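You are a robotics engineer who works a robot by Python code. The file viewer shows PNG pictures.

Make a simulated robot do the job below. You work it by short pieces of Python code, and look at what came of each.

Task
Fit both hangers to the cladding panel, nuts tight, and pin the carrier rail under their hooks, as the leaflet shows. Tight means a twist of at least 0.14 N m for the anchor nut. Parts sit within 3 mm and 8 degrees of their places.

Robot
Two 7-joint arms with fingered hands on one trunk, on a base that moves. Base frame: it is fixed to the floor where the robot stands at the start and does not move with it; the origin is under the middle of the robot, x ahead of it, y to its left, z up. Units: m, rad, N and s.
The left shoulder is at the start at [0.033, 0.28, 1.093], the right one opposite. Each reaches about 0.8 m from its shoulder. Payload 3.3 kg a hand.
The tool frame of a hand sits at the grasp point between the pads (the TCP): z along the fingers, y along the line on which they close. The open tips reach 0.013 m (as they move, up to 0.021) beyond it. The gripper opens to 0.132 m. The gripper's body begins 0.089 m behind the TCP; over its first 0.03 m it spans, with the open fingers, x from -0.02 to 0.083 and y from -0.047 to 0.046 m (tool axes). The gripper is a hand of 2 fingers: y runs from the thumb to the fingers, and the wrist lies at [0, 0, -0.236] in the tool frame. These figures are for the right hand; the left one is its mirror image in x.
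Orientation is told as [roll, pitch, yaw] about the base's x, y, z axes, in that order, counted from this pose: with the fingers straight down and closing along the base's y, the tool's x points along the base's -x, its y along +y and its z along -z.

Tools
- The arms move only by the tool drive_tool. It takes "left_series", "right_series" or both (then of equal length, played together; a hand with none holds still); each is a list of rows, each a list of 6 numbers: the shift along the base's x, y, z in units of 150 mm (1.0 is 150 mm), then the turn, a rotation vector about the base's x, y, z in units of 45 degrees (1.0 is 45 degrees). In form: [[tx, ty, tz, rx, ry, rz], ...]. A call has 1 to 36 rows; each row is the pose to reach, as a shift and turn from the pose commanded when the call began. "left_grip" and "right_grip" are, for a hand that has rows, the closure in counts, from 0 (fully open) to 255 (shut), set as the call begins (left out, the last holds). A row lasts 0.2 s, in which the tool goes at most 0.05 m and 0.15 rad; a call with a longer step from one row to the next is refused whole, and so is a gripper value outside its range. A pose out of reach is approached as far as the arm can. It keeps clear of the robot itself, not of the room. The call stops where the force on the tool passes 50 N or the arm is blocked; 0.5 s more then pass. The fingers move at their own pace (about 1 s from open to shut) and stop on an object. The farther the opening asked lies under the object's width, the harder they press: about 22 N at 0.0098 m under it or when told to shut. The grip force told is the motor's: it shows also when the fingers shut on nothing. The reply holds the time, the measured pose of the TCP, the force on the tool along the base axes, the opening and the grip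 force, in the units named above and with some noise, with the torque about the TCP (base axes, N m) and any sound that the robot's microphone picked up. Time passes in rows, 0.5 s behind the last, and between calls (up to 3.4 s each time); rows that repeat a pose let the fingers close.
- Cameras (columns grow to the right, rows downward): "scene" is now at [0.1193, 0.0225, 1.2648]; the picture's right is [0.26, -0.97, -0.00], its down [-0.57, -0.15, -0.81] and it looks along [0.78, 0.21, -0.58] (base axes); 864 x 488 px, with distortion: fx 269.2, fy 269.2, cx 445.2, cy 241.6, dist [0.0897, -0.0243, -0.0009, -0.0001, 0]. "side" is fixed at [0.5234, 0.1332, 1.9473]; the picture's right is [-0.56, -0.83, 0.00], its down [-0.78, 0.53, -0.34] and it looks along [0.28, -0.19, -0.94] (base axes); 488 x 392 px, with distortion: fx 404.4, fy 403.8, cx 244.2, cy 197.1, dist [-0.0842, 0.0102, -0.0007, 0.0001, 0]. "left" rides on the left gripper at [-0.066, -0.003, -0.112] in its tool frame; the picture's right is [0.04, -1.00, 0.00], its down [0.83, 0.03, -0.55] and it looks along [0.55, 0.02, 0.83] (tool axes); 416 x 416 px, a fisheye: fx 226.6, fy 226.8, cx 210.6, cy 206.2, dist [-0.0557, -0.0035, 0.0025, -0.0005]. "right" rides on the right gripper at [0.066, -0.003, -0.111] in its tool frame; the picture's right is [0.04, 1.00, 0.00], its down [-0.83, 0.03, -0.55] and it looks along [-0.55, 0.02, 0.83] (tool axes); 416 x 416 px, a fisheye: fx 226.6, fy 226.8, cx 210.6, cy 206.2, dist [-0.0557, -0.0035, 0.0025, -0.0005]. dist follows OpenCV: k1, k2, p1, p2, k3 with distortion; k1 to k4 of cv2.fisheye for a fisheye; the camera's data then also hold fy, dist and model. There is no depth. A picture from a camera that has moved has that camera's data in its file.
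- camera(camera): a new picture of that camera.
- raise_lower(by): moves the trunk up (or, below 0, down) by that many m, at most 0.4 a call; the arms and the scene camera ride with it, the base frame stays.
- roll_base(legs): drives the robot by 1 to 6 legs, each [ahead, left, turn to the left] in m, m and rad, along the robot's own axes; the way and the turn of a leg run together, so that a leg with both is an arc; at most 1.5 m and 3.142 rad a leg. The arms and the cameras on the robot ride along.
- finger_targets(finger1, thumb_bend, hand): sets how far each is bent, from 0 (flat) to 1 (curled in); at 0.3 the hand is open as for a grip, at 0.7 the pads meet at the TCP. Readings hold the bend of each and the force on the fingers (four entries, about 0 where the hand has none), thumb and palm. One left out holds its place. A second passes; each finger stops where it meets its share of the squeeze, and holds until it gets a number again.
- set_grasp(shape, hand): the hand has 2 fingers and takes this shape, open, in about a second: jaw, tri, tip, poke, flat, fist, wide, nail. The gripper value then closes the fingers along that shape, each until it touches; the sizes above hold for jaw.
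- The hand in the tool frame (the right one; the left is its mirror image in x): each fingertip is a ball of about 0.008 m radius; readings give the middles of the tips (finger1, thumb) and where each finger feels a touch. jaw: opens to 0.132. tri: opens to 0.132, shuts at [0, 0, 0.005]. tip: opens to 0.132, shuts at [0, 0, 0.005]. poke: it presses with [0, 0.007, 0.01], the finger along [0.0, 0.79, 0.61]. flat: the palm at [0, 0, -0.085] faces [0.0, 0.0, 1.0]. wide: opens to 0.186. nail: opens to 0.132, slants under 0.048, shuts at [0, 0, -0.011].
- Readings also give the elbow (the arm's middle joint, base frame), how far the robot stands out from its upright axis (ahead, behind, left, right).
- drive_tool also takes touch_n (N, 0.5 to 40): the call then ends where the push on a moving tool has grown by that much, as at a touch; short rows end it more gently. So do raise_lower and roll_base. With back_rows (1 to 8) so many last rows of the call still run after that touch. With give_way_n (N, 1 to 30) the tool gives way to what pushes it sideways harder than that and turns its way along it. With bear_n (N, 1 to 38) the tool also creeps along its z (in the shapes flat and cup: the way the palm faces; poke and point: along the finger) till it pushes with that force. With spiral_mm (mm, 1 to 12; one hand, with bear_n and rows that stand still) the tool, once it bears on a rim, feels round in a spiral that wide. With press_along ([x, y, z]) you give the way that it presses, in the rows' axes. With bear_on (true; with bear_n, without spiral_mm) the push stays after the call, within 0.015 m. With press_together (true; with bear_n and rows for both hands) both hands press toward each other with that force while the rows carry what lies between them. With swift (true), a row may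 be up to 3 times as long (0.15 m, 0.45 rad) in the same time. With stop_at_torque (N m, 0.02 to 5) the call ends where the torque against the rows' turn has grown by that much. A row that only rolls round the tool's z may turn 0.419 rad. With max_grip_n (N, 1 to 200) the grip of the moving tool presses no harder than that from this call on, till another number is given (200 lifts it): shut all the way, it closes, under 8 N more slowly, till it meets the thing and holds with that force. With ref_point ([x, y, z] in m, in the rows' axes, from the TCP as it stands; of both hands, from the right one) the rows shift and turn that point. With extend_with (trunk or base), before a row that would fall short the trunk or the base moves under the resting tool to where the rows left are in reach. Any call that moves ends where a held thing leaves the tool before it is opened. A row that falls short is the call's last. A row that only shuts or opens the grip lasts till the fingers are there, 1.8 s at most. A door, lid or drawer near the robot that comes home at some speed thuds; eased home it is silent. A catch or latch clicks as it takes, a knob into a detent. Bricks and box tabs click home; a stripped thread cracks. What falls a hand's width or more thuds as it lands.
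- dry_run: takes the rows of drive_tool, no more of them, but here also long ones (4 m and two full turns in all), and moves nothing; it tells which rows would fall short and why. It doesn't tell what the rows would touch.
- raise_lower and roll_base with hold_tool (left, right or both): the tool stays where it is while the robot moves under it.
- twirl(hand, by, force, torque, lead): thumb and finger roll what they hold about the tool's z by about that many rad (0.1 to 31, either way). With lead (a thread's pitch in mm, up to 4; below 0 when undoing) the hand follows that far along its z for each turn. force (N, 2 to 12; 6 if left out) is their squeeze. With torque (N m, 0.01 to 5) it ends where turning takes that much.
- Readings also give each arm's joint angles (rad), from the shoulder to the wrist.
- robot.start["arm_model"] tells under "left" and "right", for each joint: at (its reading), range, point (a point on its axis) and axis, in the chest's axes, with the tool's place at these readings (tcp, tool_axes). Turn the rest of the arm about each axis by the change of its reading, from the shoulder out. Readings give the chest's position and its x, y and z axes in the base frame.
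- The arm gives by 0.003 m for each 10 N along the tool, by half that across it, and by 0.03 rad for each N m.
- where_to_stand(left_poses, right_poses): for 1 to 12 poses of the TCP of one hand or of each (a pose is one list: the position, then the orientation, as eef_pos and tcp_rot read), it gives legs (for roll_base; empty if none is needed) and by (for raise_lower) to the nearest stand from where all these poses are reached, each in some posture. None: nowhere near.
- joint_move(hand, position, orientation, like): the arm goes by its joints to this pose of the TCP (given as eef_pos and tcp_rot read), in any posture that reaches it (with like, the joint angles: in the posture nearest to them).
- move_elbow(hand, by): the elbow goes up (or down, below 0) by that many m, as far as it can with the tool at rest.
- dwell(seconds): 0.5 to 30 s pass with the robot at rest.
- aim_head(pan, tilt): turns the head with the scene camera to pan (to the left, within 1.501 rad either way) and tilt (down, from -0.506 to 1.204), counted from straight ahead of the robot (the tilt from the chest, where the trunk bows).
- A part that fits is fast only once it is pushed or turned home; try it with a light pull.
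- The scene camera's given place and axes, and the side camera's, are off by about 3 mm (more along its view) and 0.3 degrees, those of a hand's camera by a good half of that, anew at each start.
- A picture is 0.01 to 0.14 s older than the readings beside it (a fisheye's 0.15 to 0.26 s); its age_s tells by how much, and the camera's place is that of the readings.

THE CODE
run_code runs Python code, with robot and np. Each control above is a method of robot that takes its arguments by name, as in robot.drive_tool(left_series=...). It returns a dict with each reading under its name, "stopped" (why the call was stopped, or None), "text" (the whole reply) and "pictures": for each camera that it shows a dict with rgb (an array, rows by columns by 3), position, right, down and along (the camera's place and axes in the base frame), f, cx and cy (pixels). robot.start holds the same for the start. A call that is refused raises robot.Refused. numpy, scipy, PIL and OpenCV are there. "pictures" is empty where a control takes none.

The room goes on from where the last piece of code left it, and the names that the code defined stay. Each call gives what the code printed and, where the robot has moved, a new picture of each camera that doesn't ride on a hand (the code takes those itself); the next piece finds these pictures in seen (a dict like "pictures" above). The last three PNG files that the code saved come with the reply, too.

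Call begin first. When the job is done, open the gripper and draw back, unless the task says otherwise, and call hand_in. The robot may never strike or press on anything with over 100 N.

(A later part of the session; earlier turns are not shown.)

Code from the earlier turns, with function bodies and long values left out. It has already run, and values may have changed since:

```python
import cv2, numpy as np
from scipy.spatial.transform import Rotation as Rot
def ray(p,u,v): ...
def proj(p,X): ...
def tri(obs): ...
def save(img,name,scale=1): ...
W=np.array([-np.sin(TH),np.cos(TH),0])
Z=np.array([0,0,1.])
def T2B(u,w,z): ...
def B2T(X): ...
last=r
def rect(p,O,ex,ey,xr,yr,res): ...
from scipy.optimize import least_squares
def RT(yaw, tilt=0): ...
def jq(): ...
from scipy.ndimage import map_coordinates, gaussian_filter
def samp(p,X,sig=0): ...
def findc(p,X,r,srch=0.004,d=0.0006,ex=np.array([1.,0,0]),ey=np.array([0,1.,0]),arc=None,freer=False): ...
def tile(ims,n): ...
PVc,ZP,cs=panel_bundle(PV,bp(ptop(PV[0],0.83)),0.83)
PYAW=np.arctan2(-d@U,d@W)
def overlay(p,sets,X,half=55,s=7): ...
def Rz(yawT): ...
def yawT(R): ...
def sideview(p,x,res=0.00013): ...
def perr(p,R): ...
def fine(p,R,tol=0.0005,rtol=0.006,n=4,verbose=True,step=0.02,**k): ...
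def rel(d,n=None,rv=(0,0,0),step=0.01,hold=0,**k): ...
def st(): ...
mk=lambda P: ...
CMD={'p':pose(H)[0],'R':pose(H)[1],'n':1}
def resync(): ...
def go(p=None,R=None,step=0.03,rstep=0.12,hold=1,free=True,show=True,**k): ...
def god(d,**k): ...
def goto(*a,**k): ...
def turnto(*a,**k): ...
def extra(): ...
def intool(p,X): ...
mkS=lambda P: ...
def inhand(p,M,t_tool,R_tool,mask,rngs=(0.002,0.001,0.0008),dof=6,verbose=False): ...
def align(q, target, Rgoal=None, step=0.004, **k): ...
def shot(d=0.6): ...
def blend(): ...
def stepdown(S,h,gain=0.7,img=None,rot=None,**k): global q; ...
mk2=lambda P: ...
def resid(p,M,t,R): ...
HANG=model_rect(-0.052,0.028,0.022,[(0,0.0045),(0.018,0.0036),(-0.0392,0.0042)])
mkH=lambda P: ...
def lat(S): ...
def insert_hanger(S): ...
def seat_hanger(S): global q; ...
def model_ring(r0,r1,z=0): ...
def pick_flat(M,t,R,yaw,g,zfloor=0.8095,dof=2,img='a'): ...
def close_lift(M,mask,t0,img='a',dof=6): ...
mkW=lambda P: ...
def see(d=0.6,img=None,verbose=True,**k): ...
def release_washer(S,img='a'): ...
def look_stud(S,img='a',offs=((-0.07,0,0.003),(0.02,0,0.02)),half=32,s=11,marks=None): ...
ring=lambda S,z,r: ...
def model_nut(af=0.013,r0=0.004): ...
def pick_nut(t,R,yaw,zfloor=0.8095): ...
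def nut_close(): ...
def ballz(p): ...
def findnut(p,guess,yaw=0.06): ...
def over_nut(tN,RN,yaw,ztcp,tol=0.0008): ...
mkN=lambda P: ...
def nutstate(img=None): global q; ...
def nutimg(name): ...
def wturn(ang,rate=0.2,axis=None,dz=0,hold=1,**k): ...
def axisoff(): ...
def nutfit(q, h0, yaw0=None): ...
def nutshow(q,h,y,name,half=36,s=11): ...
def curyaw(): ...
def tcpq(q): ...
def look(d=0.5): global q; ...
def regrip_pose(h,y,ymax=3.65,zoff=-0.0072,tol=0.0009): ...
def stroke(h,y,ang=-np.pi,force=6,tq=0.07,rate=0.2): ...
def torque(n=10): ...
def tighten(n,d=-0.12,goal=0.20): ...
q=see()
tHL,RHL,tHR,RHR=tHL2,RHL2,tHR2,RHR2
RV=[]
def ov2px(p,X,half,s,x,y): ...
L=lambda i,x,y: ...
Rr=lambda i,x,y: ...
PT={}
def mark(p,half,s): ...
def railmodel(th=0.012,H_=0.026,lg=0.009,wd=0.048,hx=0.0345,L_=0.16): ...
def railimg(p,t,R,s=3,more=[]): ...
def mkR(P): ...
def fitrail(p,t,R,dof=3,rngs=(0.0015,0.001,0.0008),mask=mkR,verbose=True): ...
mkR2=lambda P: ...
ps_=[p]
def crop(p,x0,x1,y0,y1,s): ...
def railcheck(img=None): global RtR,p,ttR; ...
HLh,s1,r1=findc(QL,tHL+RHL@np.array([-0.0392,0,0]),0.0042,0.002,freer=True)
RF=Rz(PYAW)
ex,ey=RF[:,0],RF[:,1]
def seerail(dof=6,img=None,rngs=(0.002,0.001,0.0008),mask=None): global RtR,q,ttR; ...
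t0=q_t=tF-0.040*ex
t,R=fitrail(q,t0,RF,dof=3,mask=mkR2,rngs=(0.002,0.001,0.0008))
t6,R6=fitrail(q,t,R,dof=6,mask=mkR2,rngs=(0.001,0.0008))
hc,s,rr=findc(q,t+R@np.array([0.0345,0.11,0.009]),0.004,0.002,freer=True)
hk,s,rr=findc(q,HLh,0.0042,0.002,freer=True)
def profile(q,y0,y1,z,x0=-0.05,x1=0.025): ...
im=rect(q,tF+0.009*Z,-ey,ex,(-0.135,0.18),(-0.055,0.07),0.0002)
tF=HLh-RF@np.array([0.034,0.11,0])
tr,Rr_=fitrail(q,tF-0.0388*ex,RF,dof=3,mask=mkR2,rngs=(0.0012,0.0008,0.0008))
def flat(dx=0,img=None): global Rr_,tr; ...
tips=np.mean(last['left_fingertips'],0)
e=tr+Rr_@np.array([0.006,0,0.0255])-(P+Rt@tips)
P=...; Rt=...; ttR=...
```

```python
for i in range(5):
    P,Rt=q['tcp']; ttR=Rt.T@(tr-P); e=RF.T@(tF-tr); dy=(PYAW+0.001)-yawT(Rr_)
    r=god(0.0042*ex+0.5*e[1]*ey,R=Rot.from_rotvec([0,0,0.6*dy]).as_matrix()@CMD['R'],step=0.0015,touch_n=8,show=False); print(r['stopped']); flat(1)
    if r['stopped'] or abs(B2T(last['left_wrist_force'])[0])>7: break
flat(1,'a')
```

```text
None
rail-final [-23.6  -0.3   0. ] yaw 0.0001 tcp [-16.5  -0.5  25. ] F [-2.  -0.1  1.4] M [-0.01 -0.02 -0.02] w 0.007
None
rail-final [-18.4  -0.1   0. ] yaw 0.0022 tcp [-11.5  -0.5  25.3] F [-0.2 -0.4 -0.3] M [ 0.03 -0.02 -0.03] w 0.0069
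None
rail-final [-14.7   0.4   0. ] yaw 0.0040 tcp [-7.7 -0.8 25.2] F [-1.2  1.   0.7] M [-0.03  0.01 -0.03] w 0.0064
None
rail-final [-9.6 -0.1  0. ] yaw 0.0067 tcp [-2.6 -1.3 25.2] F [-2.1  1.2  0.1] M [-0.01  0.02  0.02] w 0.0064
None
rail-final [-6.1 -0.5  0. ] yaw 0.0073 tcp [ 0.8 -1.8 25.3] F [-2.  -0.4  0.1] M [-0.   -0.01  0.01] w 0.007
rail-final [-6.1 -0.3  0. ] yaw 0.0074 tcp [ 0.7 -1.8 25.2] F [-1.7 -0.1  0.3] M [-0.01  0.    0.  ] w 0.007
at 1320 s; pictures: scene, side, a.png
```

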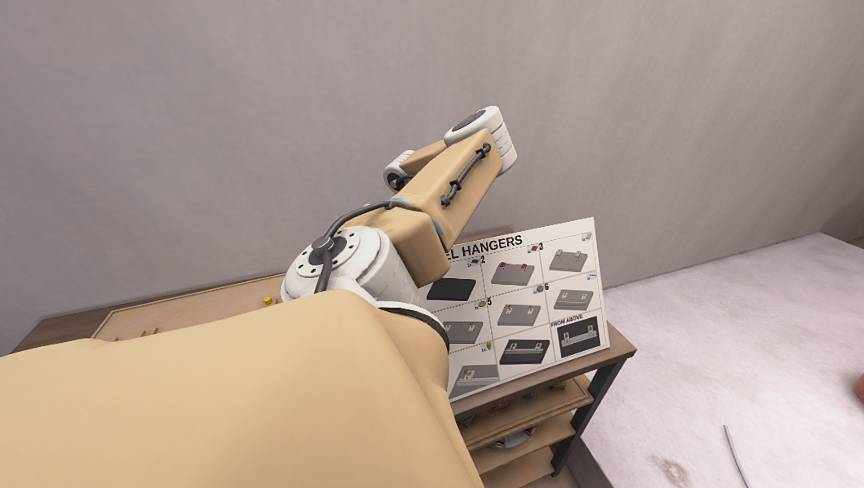

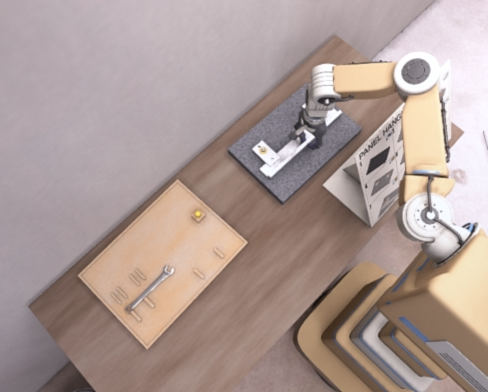

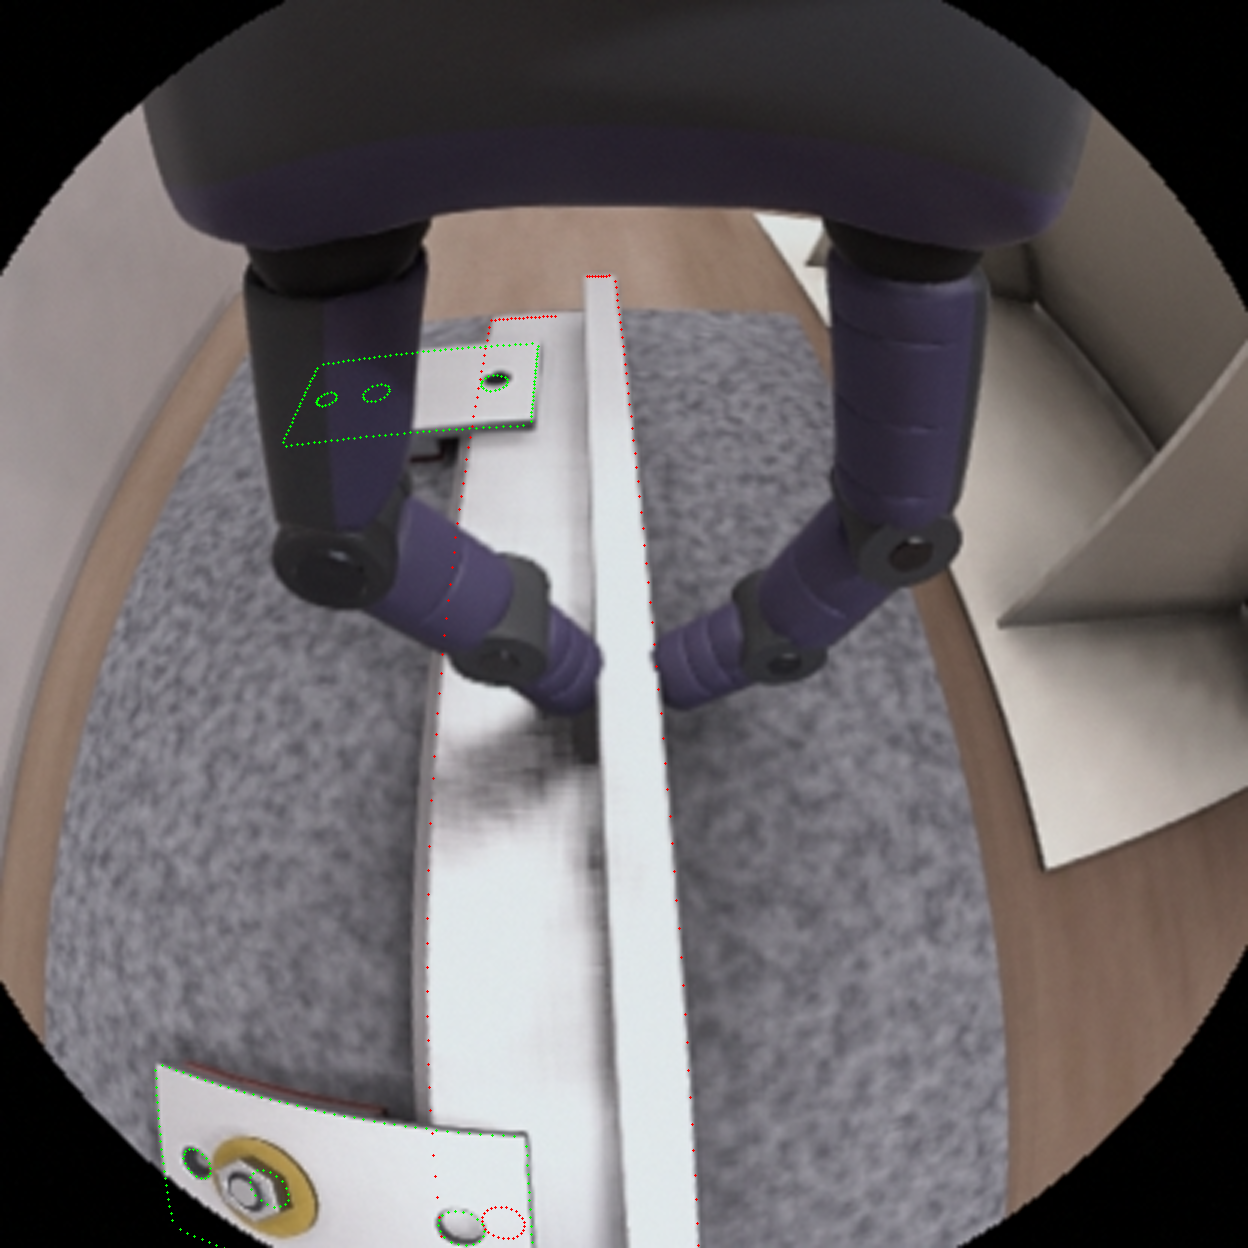

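```python
for i in range(5):
    P,Rt=q['tcp']; ttR=Rt.T@(tr-P); e=RF.T@(tF-tr); dy=(PYAW+0.002)-yawT(Rr_)
    if e[0]<0.0004: break
    r=god(min(0.003,e[0]*0.9)*ex+0.5*(e[1]+0.0002)*ey,R=Rot.from_rotvec([0,0,0.5*dy]).as_matrix()@CMD['R'],step=0.001,touch_n=6,show=False); print(r['stopped']); flat(1)
    if r['stopped'] or abs(B2T(last['left_wrist_force'])[0])>6: break
flat(1,'a')
```

```text
None
rail-final [-2.2  1.2  0. ] yaw 0.0016 tcp [ 4.4  0.5 25.7] F [ 0.1 -0.3 -0.1] M [-0.   -0.01 -0.02] w 0.0071
None
rail-final [0.8 0.1 0. ] yaw 0.0032 tcp [ 7.3 -0.8 25.6] F [-0.8  0.3 -1.5] M [-0.01 -0.01  0.01] w 0.0071
rail-final [ 0.8 -0.3  0. ] yaw 0.0031 tcp [ 7.3 -0.8 25.6] F [-0.8  0.9 -0.5] M [ 0.01 -0.   -0.01] w 0.0071
at 1325 s; pictures: scene, side, a.png
```

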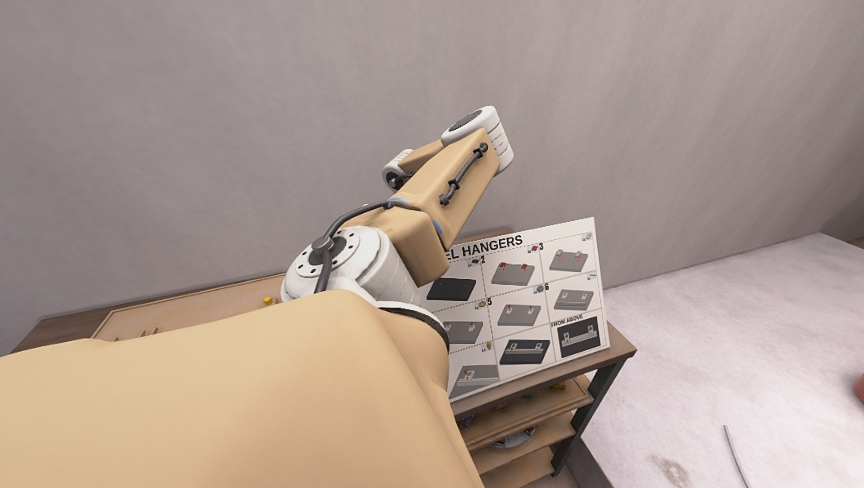

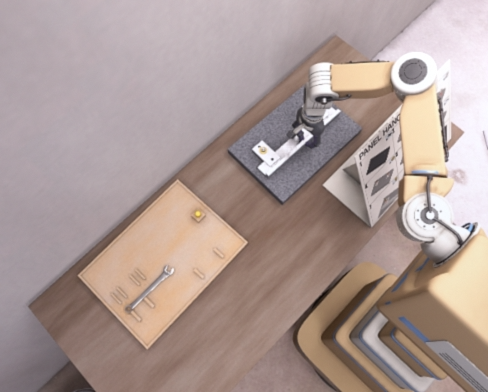

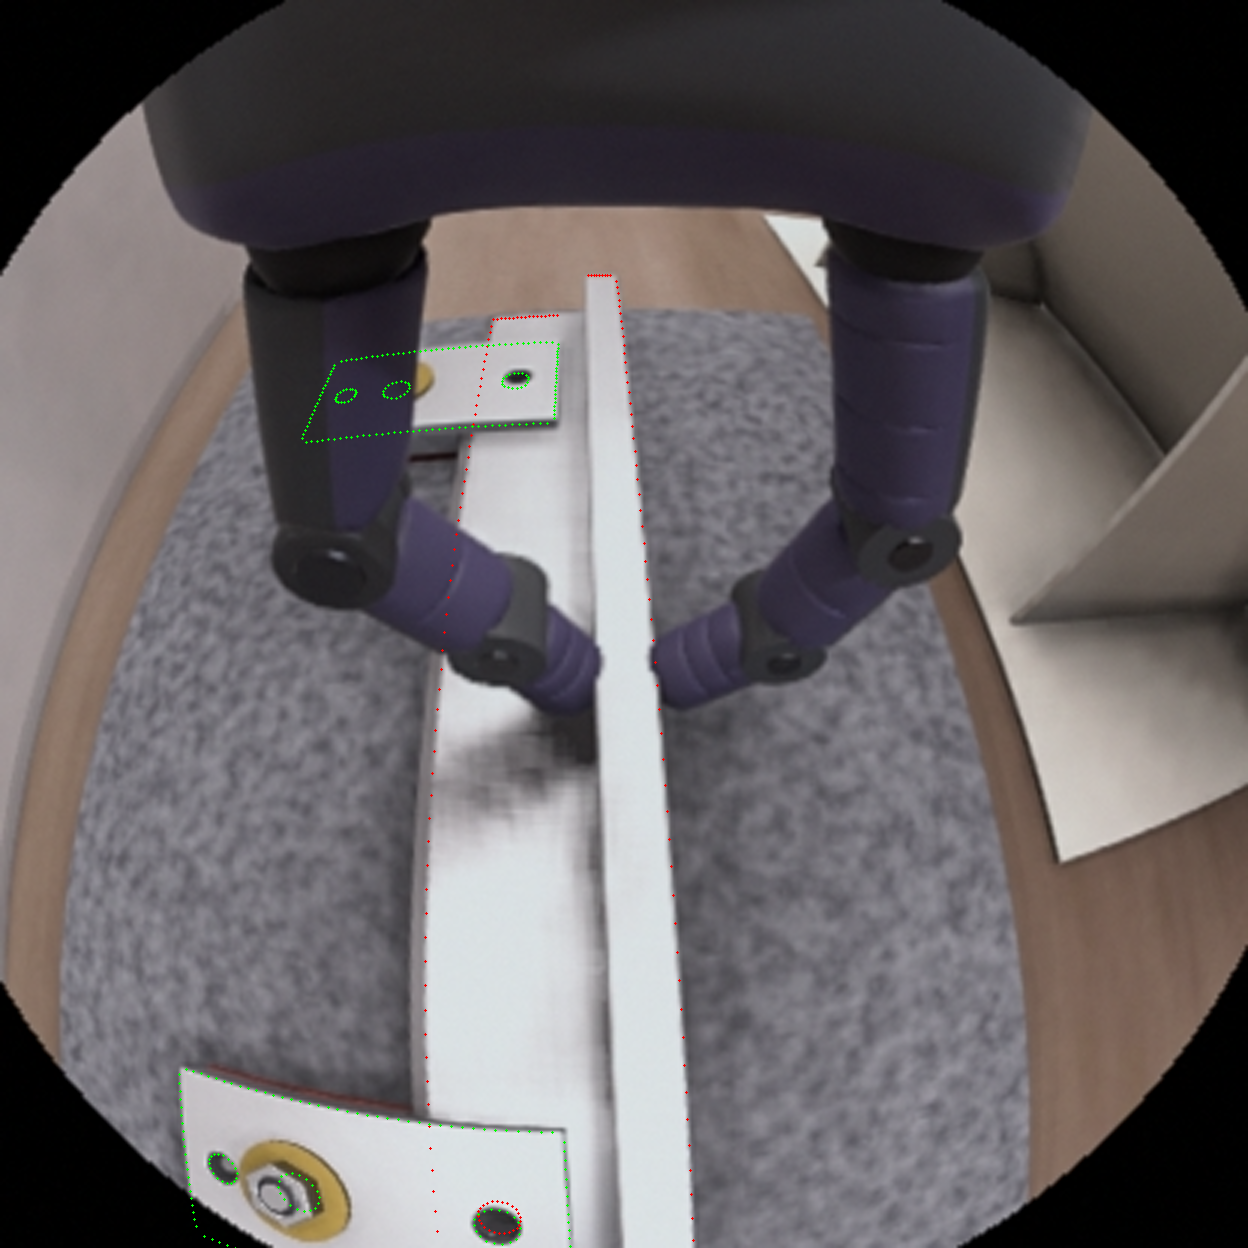

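```python
god(0*Z,hold=4,left_grip=205); flat(1)
god(0.018*Z,step=0.005,show=False)
go(np.r_[(HLh-0.066*ey+0.003*ex)[:2],0.874],step=0.015,show=False); look()
print('cam-hole',RF.T@(q['position']-HLh)*1e3)
P,Rt=q['tcp']
t,R=fitrail(q,tr,Rr_,dof=3,mask=lambda P_:(P_[:,0]<0.02)&((P_[:,1]>0.07)|(P_[:,1]<0))|((P_[:,1]>0.14))|((P_[:,1]>0.06)&(P_[:,1]<0.08))|((P_[:,1]<-0.02)&(P_[:,1]>-0.05)),rngs=(0.001,0.0008)); print(np.round(RF.T@(t-tF)*1e3,1),yawT(R)-PYAW)
save(overlay(q,[(ring(HLh,HLh[2],0.0042),(0,255,0))],HLh,25,16),'a')
save(railimg(q,t,R,2),'b')
```

```text
t 1326.9 T [ 0.8145 -0.5072  0.857 ] rpy [0.0, -0.006, 1.731] F [-0.9217 -0.02    0.9   ] M [-0.0235 -0.0157 -0.03  ] w 0.0269 g 0.0 ff [0.1, 0.1, 0.1, 0.0, 0.0, 0.1] stop None
rail-final [ 0.7 -0.6  0. ] yaw 0.0033 tcp [ 7.7 -0.6 25.8] F [-0.1  0.5  0. ] M [-0.01 -0.01 -0.04] w 0.0269
cam-hole [  7.3618  -0.3948 140.1992]
fit n 91 med px 0.24 T [ 0.8075 -0.5066  0.831 ] rpy_T [ 0.      0.     -0.0301]
[ 0.7 -0.4  0. ] 0.0029332017642892186
at 1330 s; pictures: scene, side, a.png, b.png
```

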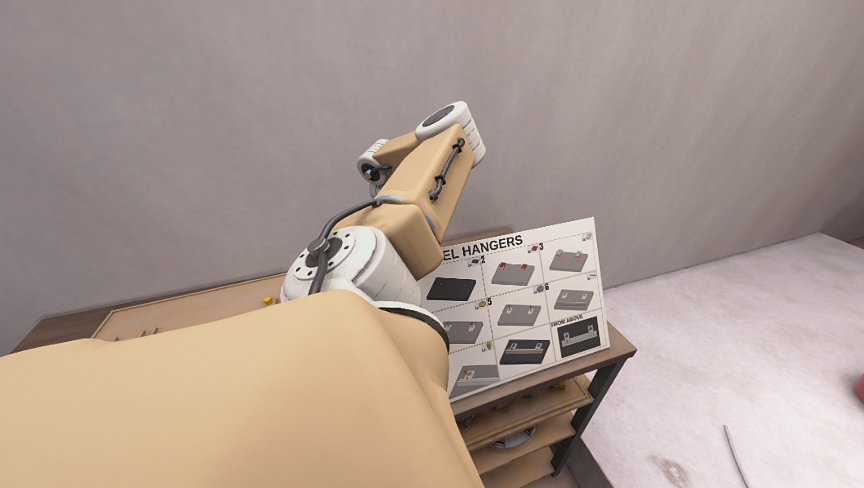

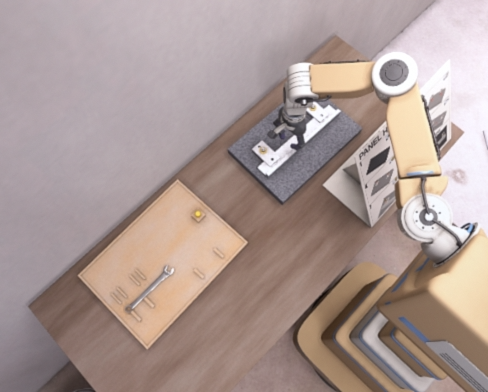

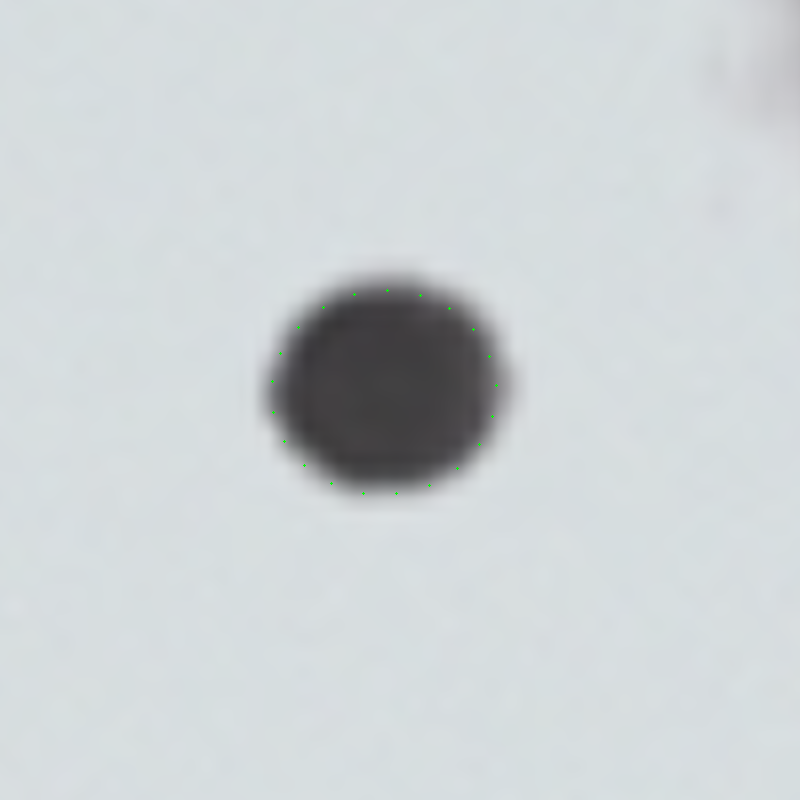

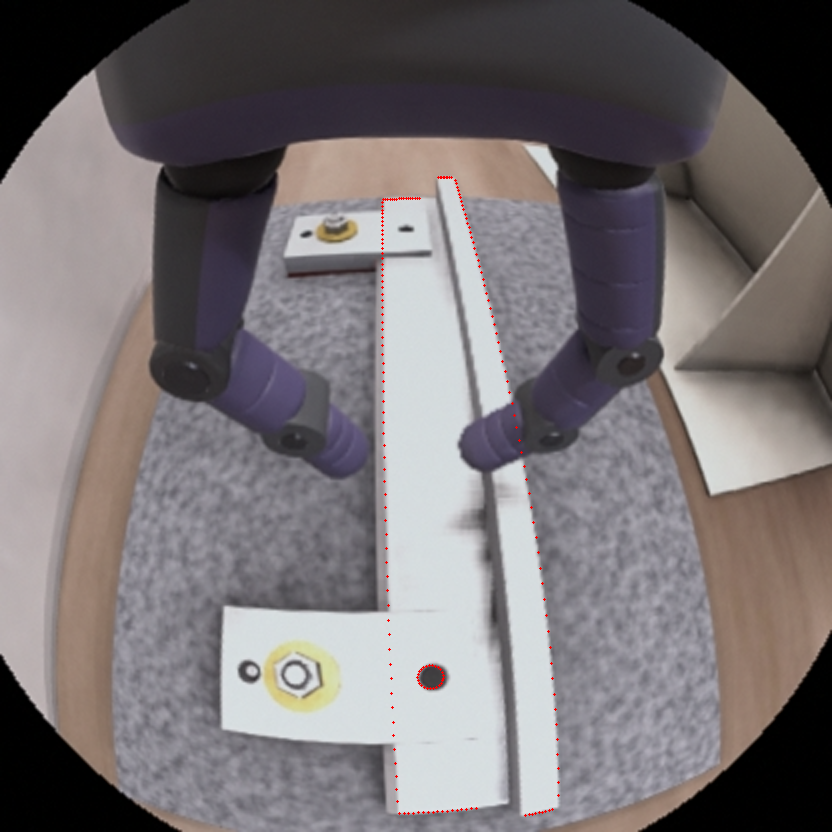

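```python
trF,RrF=t,R
god(0.03*Z,step=0.01,show=False)
turnto(np.pi+PYAW,0.83,-0.52,0.905)
goto(0.165,0.06,-np.pi/2); st(); jq()
PIN=T2B(0.8805,-0.122,0.848)
PV_=[]
go(T2B(0.83,-0.122,0.875),R=RT(np.pi+PYAW),step=0.02,left_grip=185,show=False); PV_.append(shot())
go(T2B(0.91,-0.122,0.88),step=0.02,show=False); PV_.append(shot())
go(T2B(0.8805,-0.122,0.875),step=0.02); PV_.append(shot())
save(np.hstack([overlay(p,[],PIN-0.01*Z,40,7) for p in PV_]),'a')
```

```text
at [ 0.831  -0.5206  0.9065] yaw 3.109 q [2.26, 0.668, 1.822, 1.648, 0.841, 0.449, 2.265] None
base T [0.1609 0.0627] -1.564 None
t 1337.4 T [ 0.8318 -0.0999  0.9058] rpy [0.0, 0.001, -2.964] F [-0.0585 -0.8041  0.2   ] M [0.0451 0.0216 0.02  ] w 0.0269 g 0.2 ff [0.0, 0.0, 0.0, 0.0, 0.0, 0.0] stop None
q [2.258, 0.667, 1.827, 1.644, 0.84, 0.45, 2.267] elbowT [ 0.6475 -0.1325  1.3189] chestz 1.1905
t 1341.9 T [ 0.8817 -0.1197  0.8756] rpy [0.002, -0.001, -2.977] F [-0.2549 -0.2551  0.    ] M [-0.0177  0.0137 -0.02  ] w 0.0365 g 0.0 ff [0.0, 0.0, 0.1, 0.0, 0.0, 0.0] stop None
at 1342 s; pictures: scene, side, a.png
```

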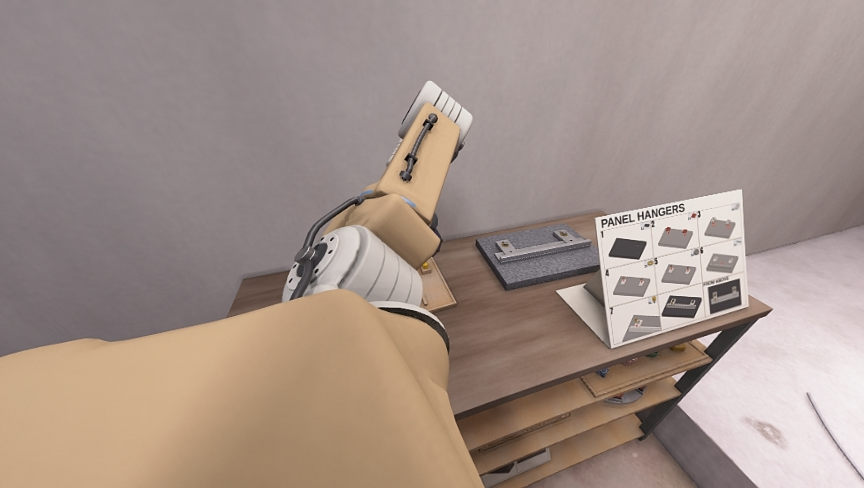

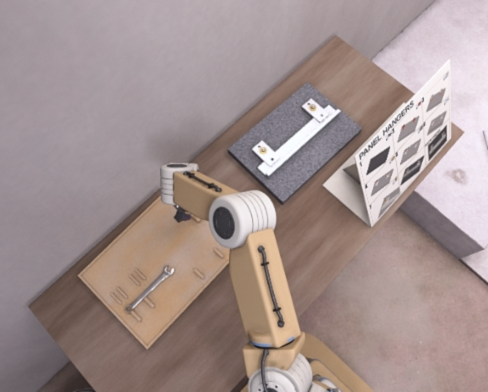

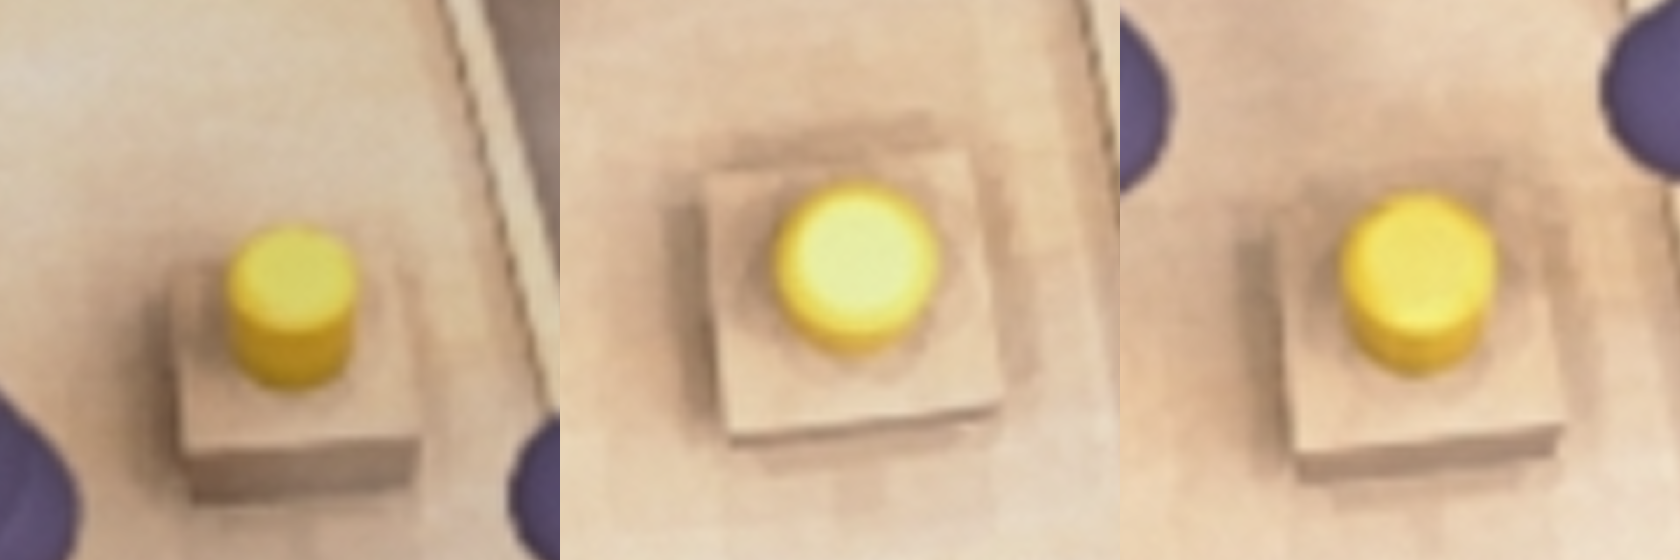

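```python
Xc=PIN-0.01*Z
O=lambda i,x,y: ov2px(PV_[i],Xc,40,7,x,y)
for k,v in {'knob top':[O(0,294,280),O(1,297,258),O(2,299,263)],'blk nl':[O(0,186,454),O(1,168,438),O(2,176,455)],'blk nr':[O(0,420,436),O(1,440,408),O(2,442,423)],'knob bot near':[O(0,293,390),O(1,293,356),O(2,294,378)]}.items():
    X,e=tri(v); PT[k]=X; print(k,B2T(X),e)
p=PV_[1]
for z in (PT['knob top'][2],):
    a=ray(*O(1,215,262)); b=ray(*O(1,379,258)); c=np.array(p['position'])
    print('dia',np.linalg.norm(a*(z-0.001-c[2])/a[2]-b*(z-0.001-c[2])/b[2]))
```

```text
knob top [ 0.8833 -0.1247  0.8331] [array([-0. ,  0.2]), array([-0.2,  0.3]), array([ 0.2, -0.5])]
blk nl [ 0.8667 -0.1102  0.8202] [array([-0.1,  0.1]), array([-0.1,  0.2]), array([ 0.3, -0.2])]
blk nr [ 0.8679 -0.1397  0.8196] [array([-0. ,  0.3]), array([-0.4,  0.5]), array([ 0.4, -0.8])]
knob bot near [ 0.8749 -0.124   0.8209] [array([0.1, 0. ]), array([-0. ,  0.1]), array([-0. , -0.1])]
dia 0.016765106605621593
at 1342 s; pictures: none, as the robot has not moved
```

```python
KT=PT['knob top']
def knobsets(KT,hk=0.013,R=np.eye(3),r=0.008):
    a=np.linspace(0,2*np.pi,36,endpoint=False); c=np.c_[np.cos(a),np.sin(a),0*a]
    return [((r*c)@R.T+KT,(255,0,0)),((r*c-hk*Z)@R.T+KT,(0,0,255))]
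save(tile([overlay(p,knobsets(KT),KT-0.006*Z,24,11) for p in [RV[2],RV[5],ps_[0]]+PV_],3),'a')
```

```text
at 1342 s; pictures: a.png
```

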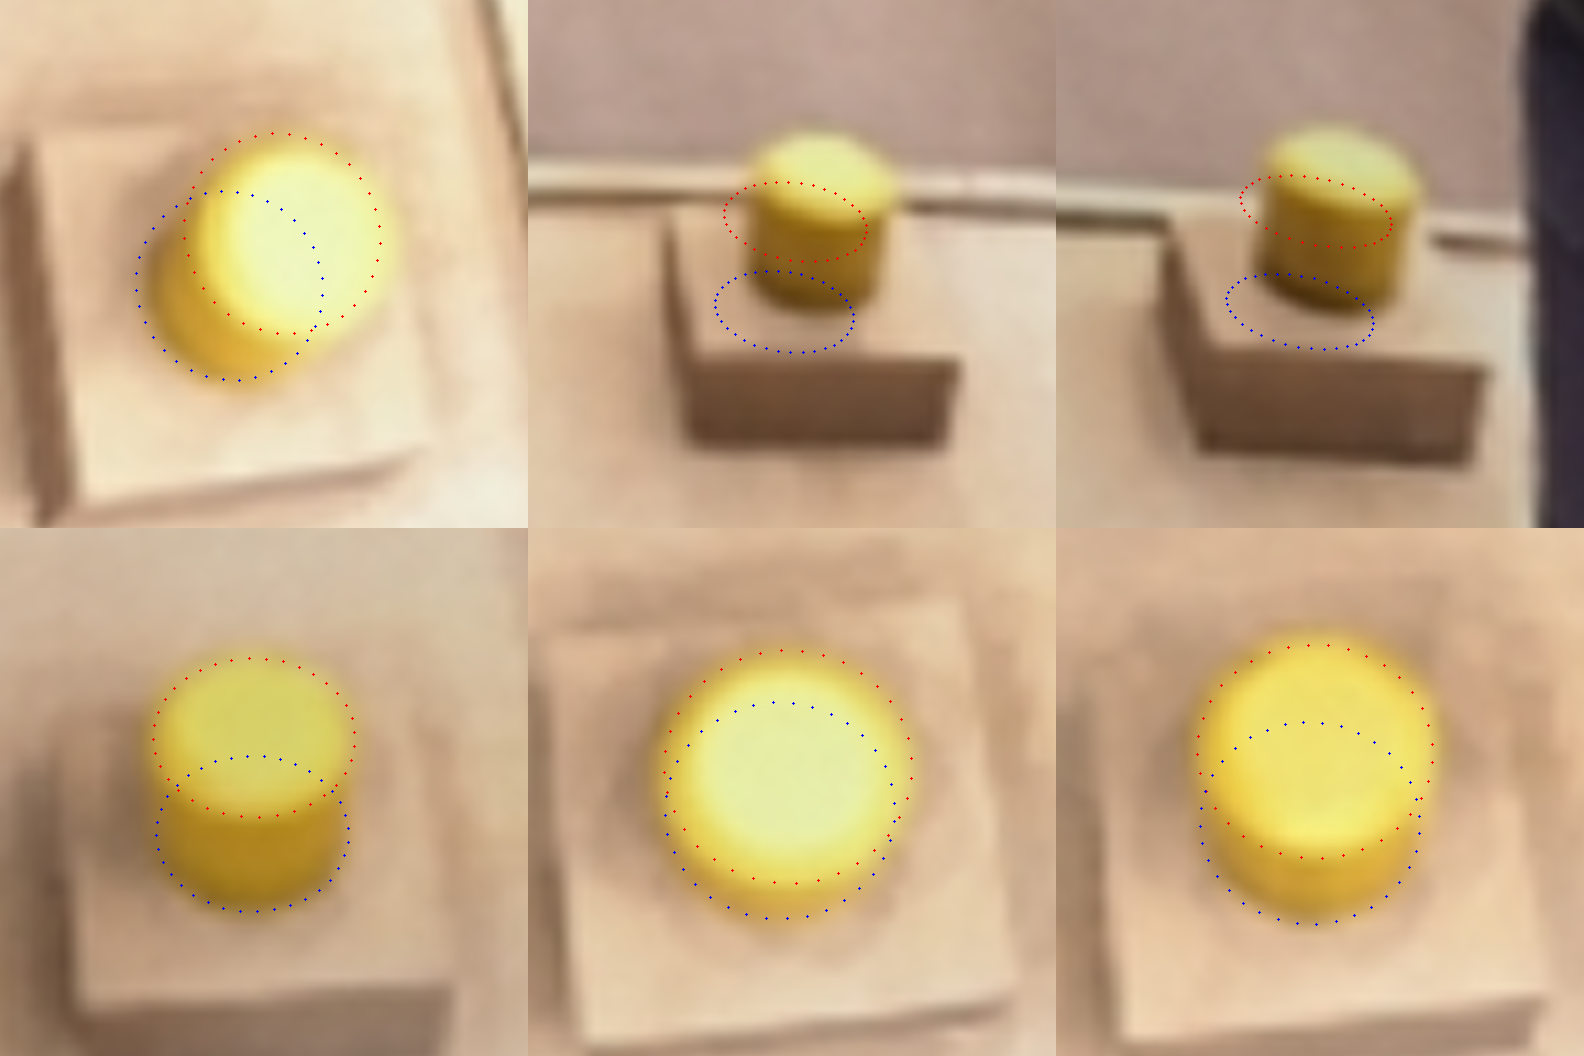

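```python
vs=[RV[2],RV[5],ps_[0]]+PV_; Xc=KT-0.006*Z
O=lambda i,x,y: ov2px(vs[i],Xc,24,11,x,y)
X,e=tri([O(0,298,236),O(1,296,175),O(2,286,166),O(3,253,207),O(4,260,238),O(5,260,217)]); print(B2T(X),e); KT2=X
X,e=tri([O(0,82,505),O(1,432,360),O(2,434,368),O(3,82,482),O(4,58,518),O(5,68,512)]); print('blk nl',B2T(X),e)
X2,e=tri([O(1,418,447),O(2,414,466)]+[ov2px(PV_[0],PIN-0.01*Z,40,7,192,502),ov2px(PV_[2],PIN-0.01*Z,40,7,181,484)]); print('blk nl bottom',B2T(X2),e)
save(tile([overlay(p,knobsets(KT2,0.014),KT2-0.006*Z,24,11) for p in vs],3),'a')
```

```text
[ 0.881  -0.1243  0.8388] [array([-0.9, -0.1]), array([ 0.2, -0.7]), array([-0.3, -0.3]), array([0.1, 1.9]), array([-0.1, -1.2]), array([ 0.1, -0.2])]
blk nl [ 0.8658 -0.1102  0.8238] [array([-0.8,  0.3]), array([ 0.2, -0.8]), array([-0.2,  0.2]), array([-0.2,  1.3]), array([ 0.1, -1. ]), array([ 0.3, -0.6])]
blk nl bottom [ 0.8655 -0.1105  0.8111] [array([ 0.3, -0.5]), array([-0.2,  0.4]), array([-0.1,  0.6]), array([ 0. , -0.7])]
at 1342 s; pictures: a.png
```

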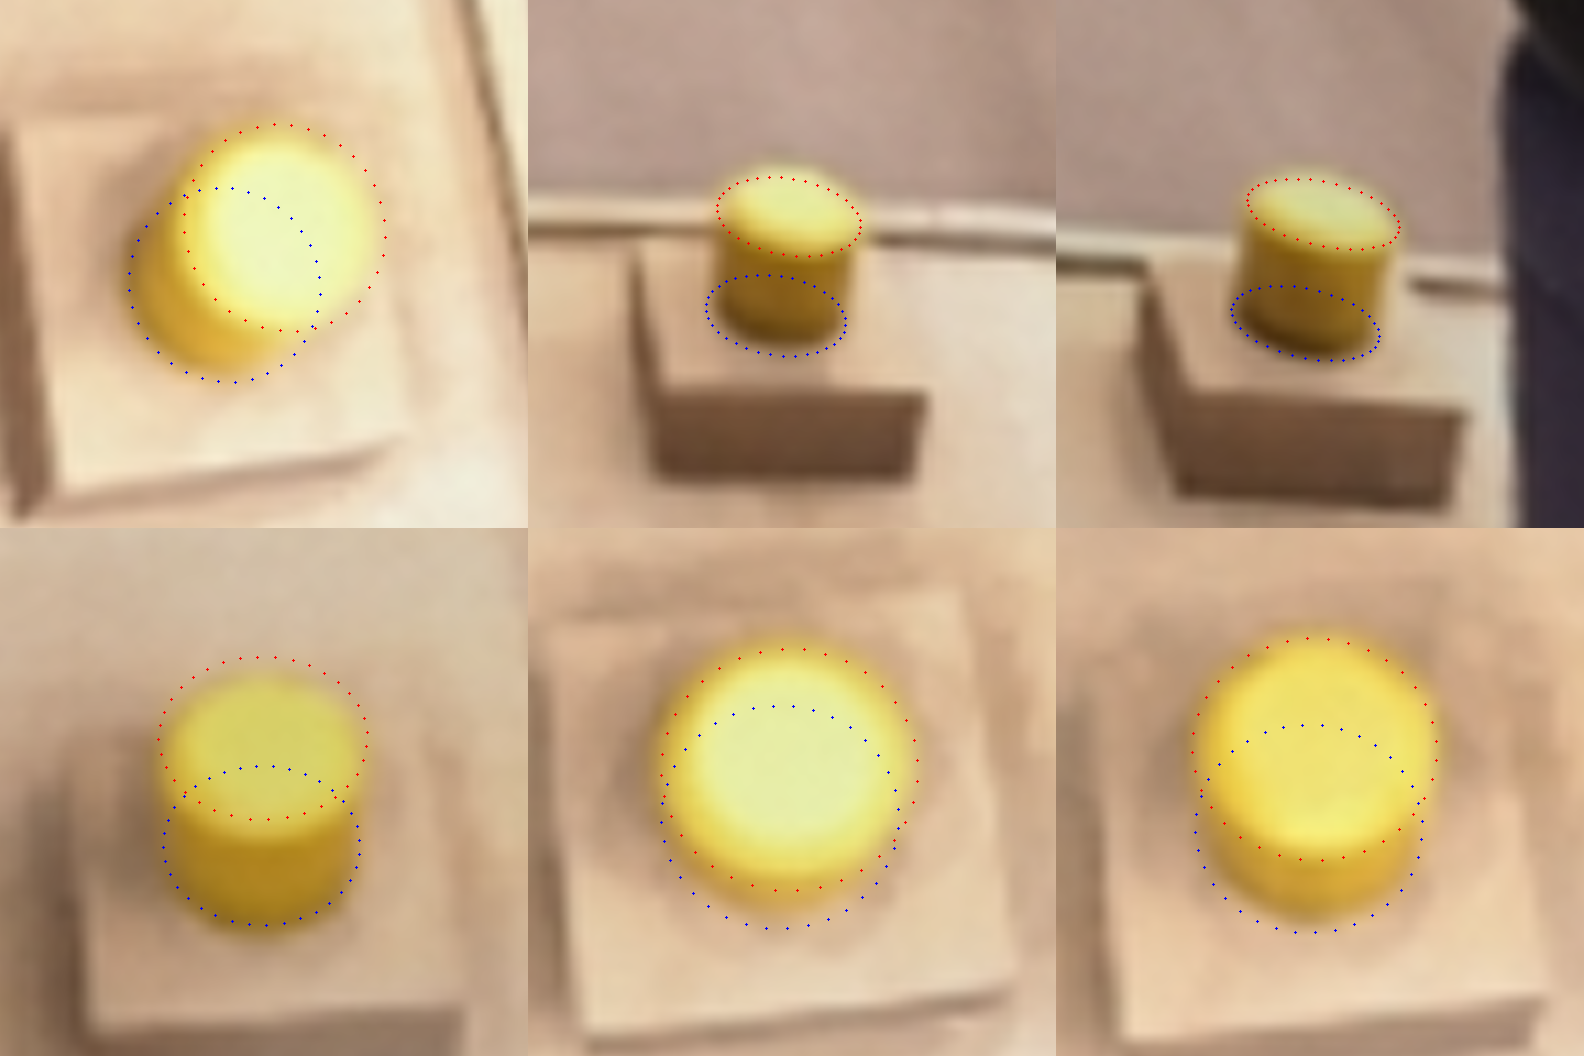

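```python
def yel(p):
    c=p['rgb'].astype(float); return (np.minimum(c[...,0],c[...,1])-c[...,2])/(c[...,0]+c[...,1]+20)
def knob_contour(p,KT,thr=0.115,hk=0.014):
    Y=yel(p); u,v=proj(p,KT-hk/2*Z)[0]; out=[]
    for a in np.arange(0,2*np.pi,2*np.pi/72):
        s=np.arange(6,34,0.1); y=map_coordinates(Y,[v+s*np.sin(a),u+s*np.cos(a)],order=1)
        k=np.where((y[:-1]>thr)&(y[1:]<=thr))[0]
        if len(k): out.append((u+s[k[0]]*np.cos(a),v+s[k[0]]*np.sin(a)))
    return np.array(out)
def knob_pts(KT,R,r=0.008,hk=0.014,b=0.001):
    a=np.linspace(0,2*np.pi,72,endpoint=False); c=np.c_[np.cos(a),np.sin(a),0*a]
    return np.vstack([(r-b)*c,r*c-b*Z,r*c-(hk-b)*Z,(r-b)*c-hk*Z])@R.T+KT
def sdist(poly,pts):
    from scipy.spatial import ConvexHull
    eq=ConvexHull(poly).equations; return (pts@eq[:,:2].T+eq[:,2]).max(1)
def fitknob(p,KT,R=np.eye(3),thr=0.115,keep=None):
    C=knob_contour(p,KT,thr)
    if keep is not None: C=C[keep(C)]
    f=lambda v: sdist(proj(p,knob_pts(KT+np.r_[v[:2],0]*1e-3,R)),C)-v[2]
    s=least_squares(lambda v:np.r_[f(v),v[2]*0.3],[0,0,0.],loss='cauchy',f_scale=0.4,diff_step=None,x_scale=1)
    return KT+np.r_[s.x[:2],0]*1e-3,s.x[2],np.median(np.abs(s.fun)),C
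KT=KT2.copy(); KT[2]=0.8385
p=shot()
for i in range(6):
    KT,bias,med,C=fitknob(p,KT)
    tips=np.mean(last['left_fingertips'],0); tips[2]=0
    e=KT+0.0007*Z-(p['tcp'][0]+p['tcp'][1]@tips); print('knob',B2T(KT),round(bias,2),round(med,2),'off',B2T(e)*1e3)
    if i>1 and np.abs(e).max()<0.0006: break
    if i==0: e[2]+=0.012
    if i==5: break
    r=god(e*(1 if i<2 else 0.7),R=RT(np.pi+PYAW),step=0.005,touch_n=3,show=False); p=shot()
    if r['stopped']: print(r['stopped']); break
st(); print(last['left_fingertips'])
save(overlay(p,knobsets(KT,0.014),KT-0.004*Z,50,9),'a')
```

```text
knob [ 0.882  -0.1247  0.8385] 1.24 0.14 off [  0.9716  -3.5238 -36.6264]
knob [ 0.8808 -0.1241  0.8385] 1.36 0.25 off [ -0.04     0.6825 -12.4265]
knob [ 0.8824 -0.1238  0.8385] 1.41 0.18 off [ 0.9749 -0.565  -0.4103]
knob [ 0.8813 -0.1237  0.8385] 1.38 0.18 off [-0.2967  0.4376  0.808 ]
knob [ 0.88   -0.1242  0.8385] 1.3 0.17 off [-1.0173 -0.2366  0.756 ]
knob [ 0.8822 -0.1225  0.8385] 1.25 0.15 off [ 0.1552 -0.5071  1.1094]
t 1350.6 T [ 0.8813 -0.1222  0.8376] rpy [0.002, -0.001, -2.977] F [-0.6275 -0.0787  0.1   ] M [0.0137 0.0177 0.02  ] w 0.0365 g 0.0 ff [0.1, 0.1, 0.0, 0.1, 0.0, 0.1] stop None
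[[0.0, 0.026, 0.005], [-0.0009, -0.0253, 0.004]]
at 1351 s; pictures: scene, side, a.png
```

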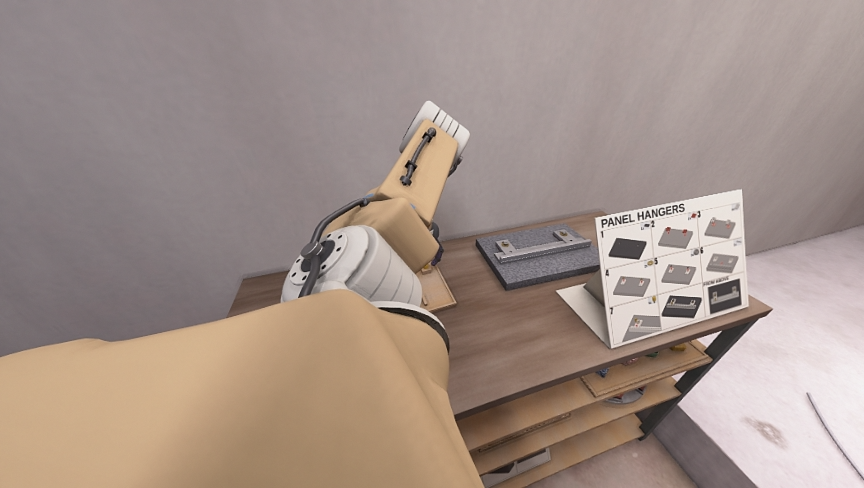

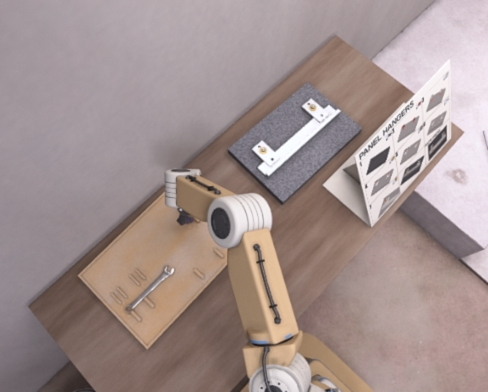

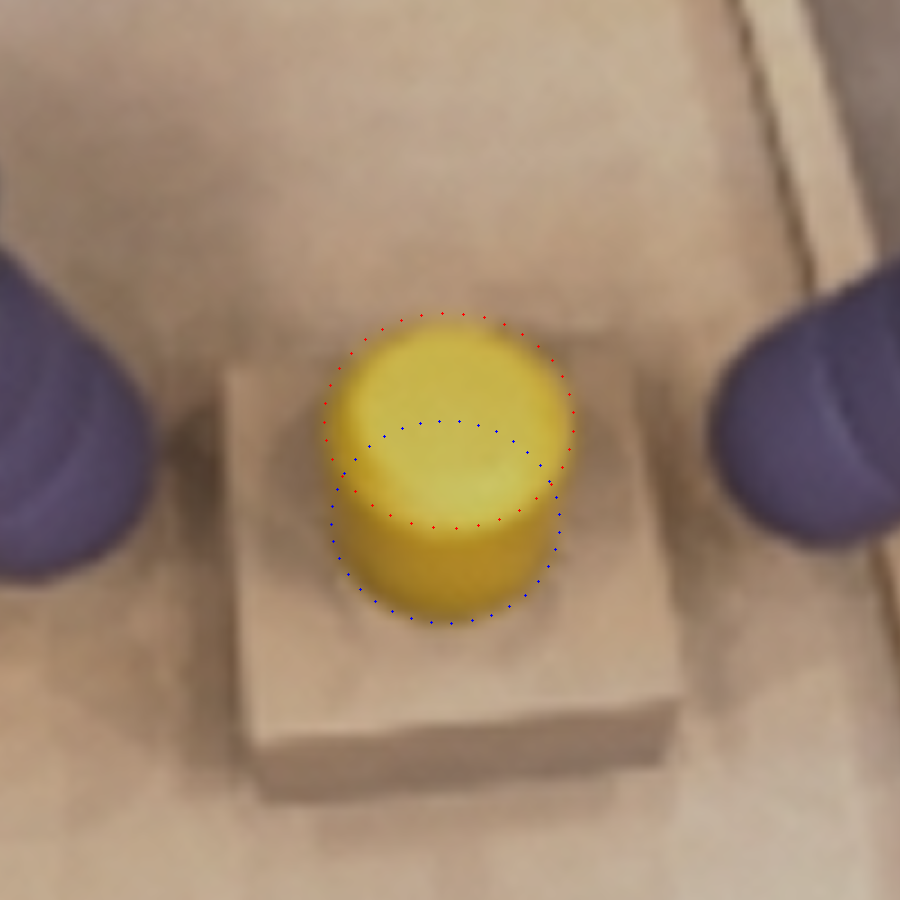

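```python
god(0.0009*Z-0.0004*W,show=False); p0_=shot(); KT,bias,med,C=fitknob(p0_,KT); P,Rt=p0_['tcp']; print('knob in tool',Rt.T@(KT-P)*1e3,B2T(P))
god(0*Z,hold=8,left_grip=255,max_grip_n=8)
p1_=shot(); print(last['left_fingertips'],last['left_finger forces'])
ims=[overlay(k,[],k['tcp'][0]-0.006*Z,40,7) for k in (p0_,p1_)]
if last['left_width']>0.009:
    for i in range(3):
        r=god(0.006*Z,step=0.0015,touch_n=5)
        if r['stopped']: break
    p2_=shot(); ims.append(overlay(p2_,[],p2_['tcp'][0]-0.006*Z,40,7))
save(np.hstack(ims),'a')
```

```text
knob in tool [-0.561  -0.4277  1.0665] [ 0.8816 -0.1237  0.8396]
t 1355.0 T [ 0.8812 -0.1228  0.8407] rpy [0.002, -0.001, -2.977] F [ 0.0777  1.922  -0.6   ] M [ 0.002   0.0098 -0.01  ] w 0.0123 g 8.2 ff [6.4, 0.1, 0.1, 0.0, 7.8, 0.0] stop None
[[-0.0002, 0.0138, 0.0048], [0.0, -0.0126, 0.0045]] [6.5, 0.0, 0.0, 0.0, 7.7, 0.0]
t 1357.8 T [ 0.8808 -0.1241  0.8465] rpy [0.002, -0.001, -2.977] F [0.2353 0.157  0.8   ] M [-0.0353 -0.0235 -0.02  ] w 0.0122 g 8.3 ff [7.4, 0.0, 0.0, 0.0, 7.2, 0.0] stop None
t 1359.1 T [ 0.8799 -0.124   0.8526] rpy [0.002, -0.001, -2.977] F [ 0.3925 -0.5882 -0.2   ] M [ 0.0157 -0.0235  0.02  ] w 0.0122 g 8.2 ff [7.3, 0.0, 0.0, 0.0, 7.3, 0.1] stop None
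t 1360.5 T [ 0.8817 -0.1233  0.8589] rpy [0.002, -0.001, -2.977] F [-0.0389 -0.706  -0.2   ] M [-0.0216 -0.0059  0.01  ] w 0.0122 g 8.2 ff [7.3, 0.0, 0.0, 0.1, 7.2, 0.0] stop None
at 1361 s; pictures: scene, side, a.png
```

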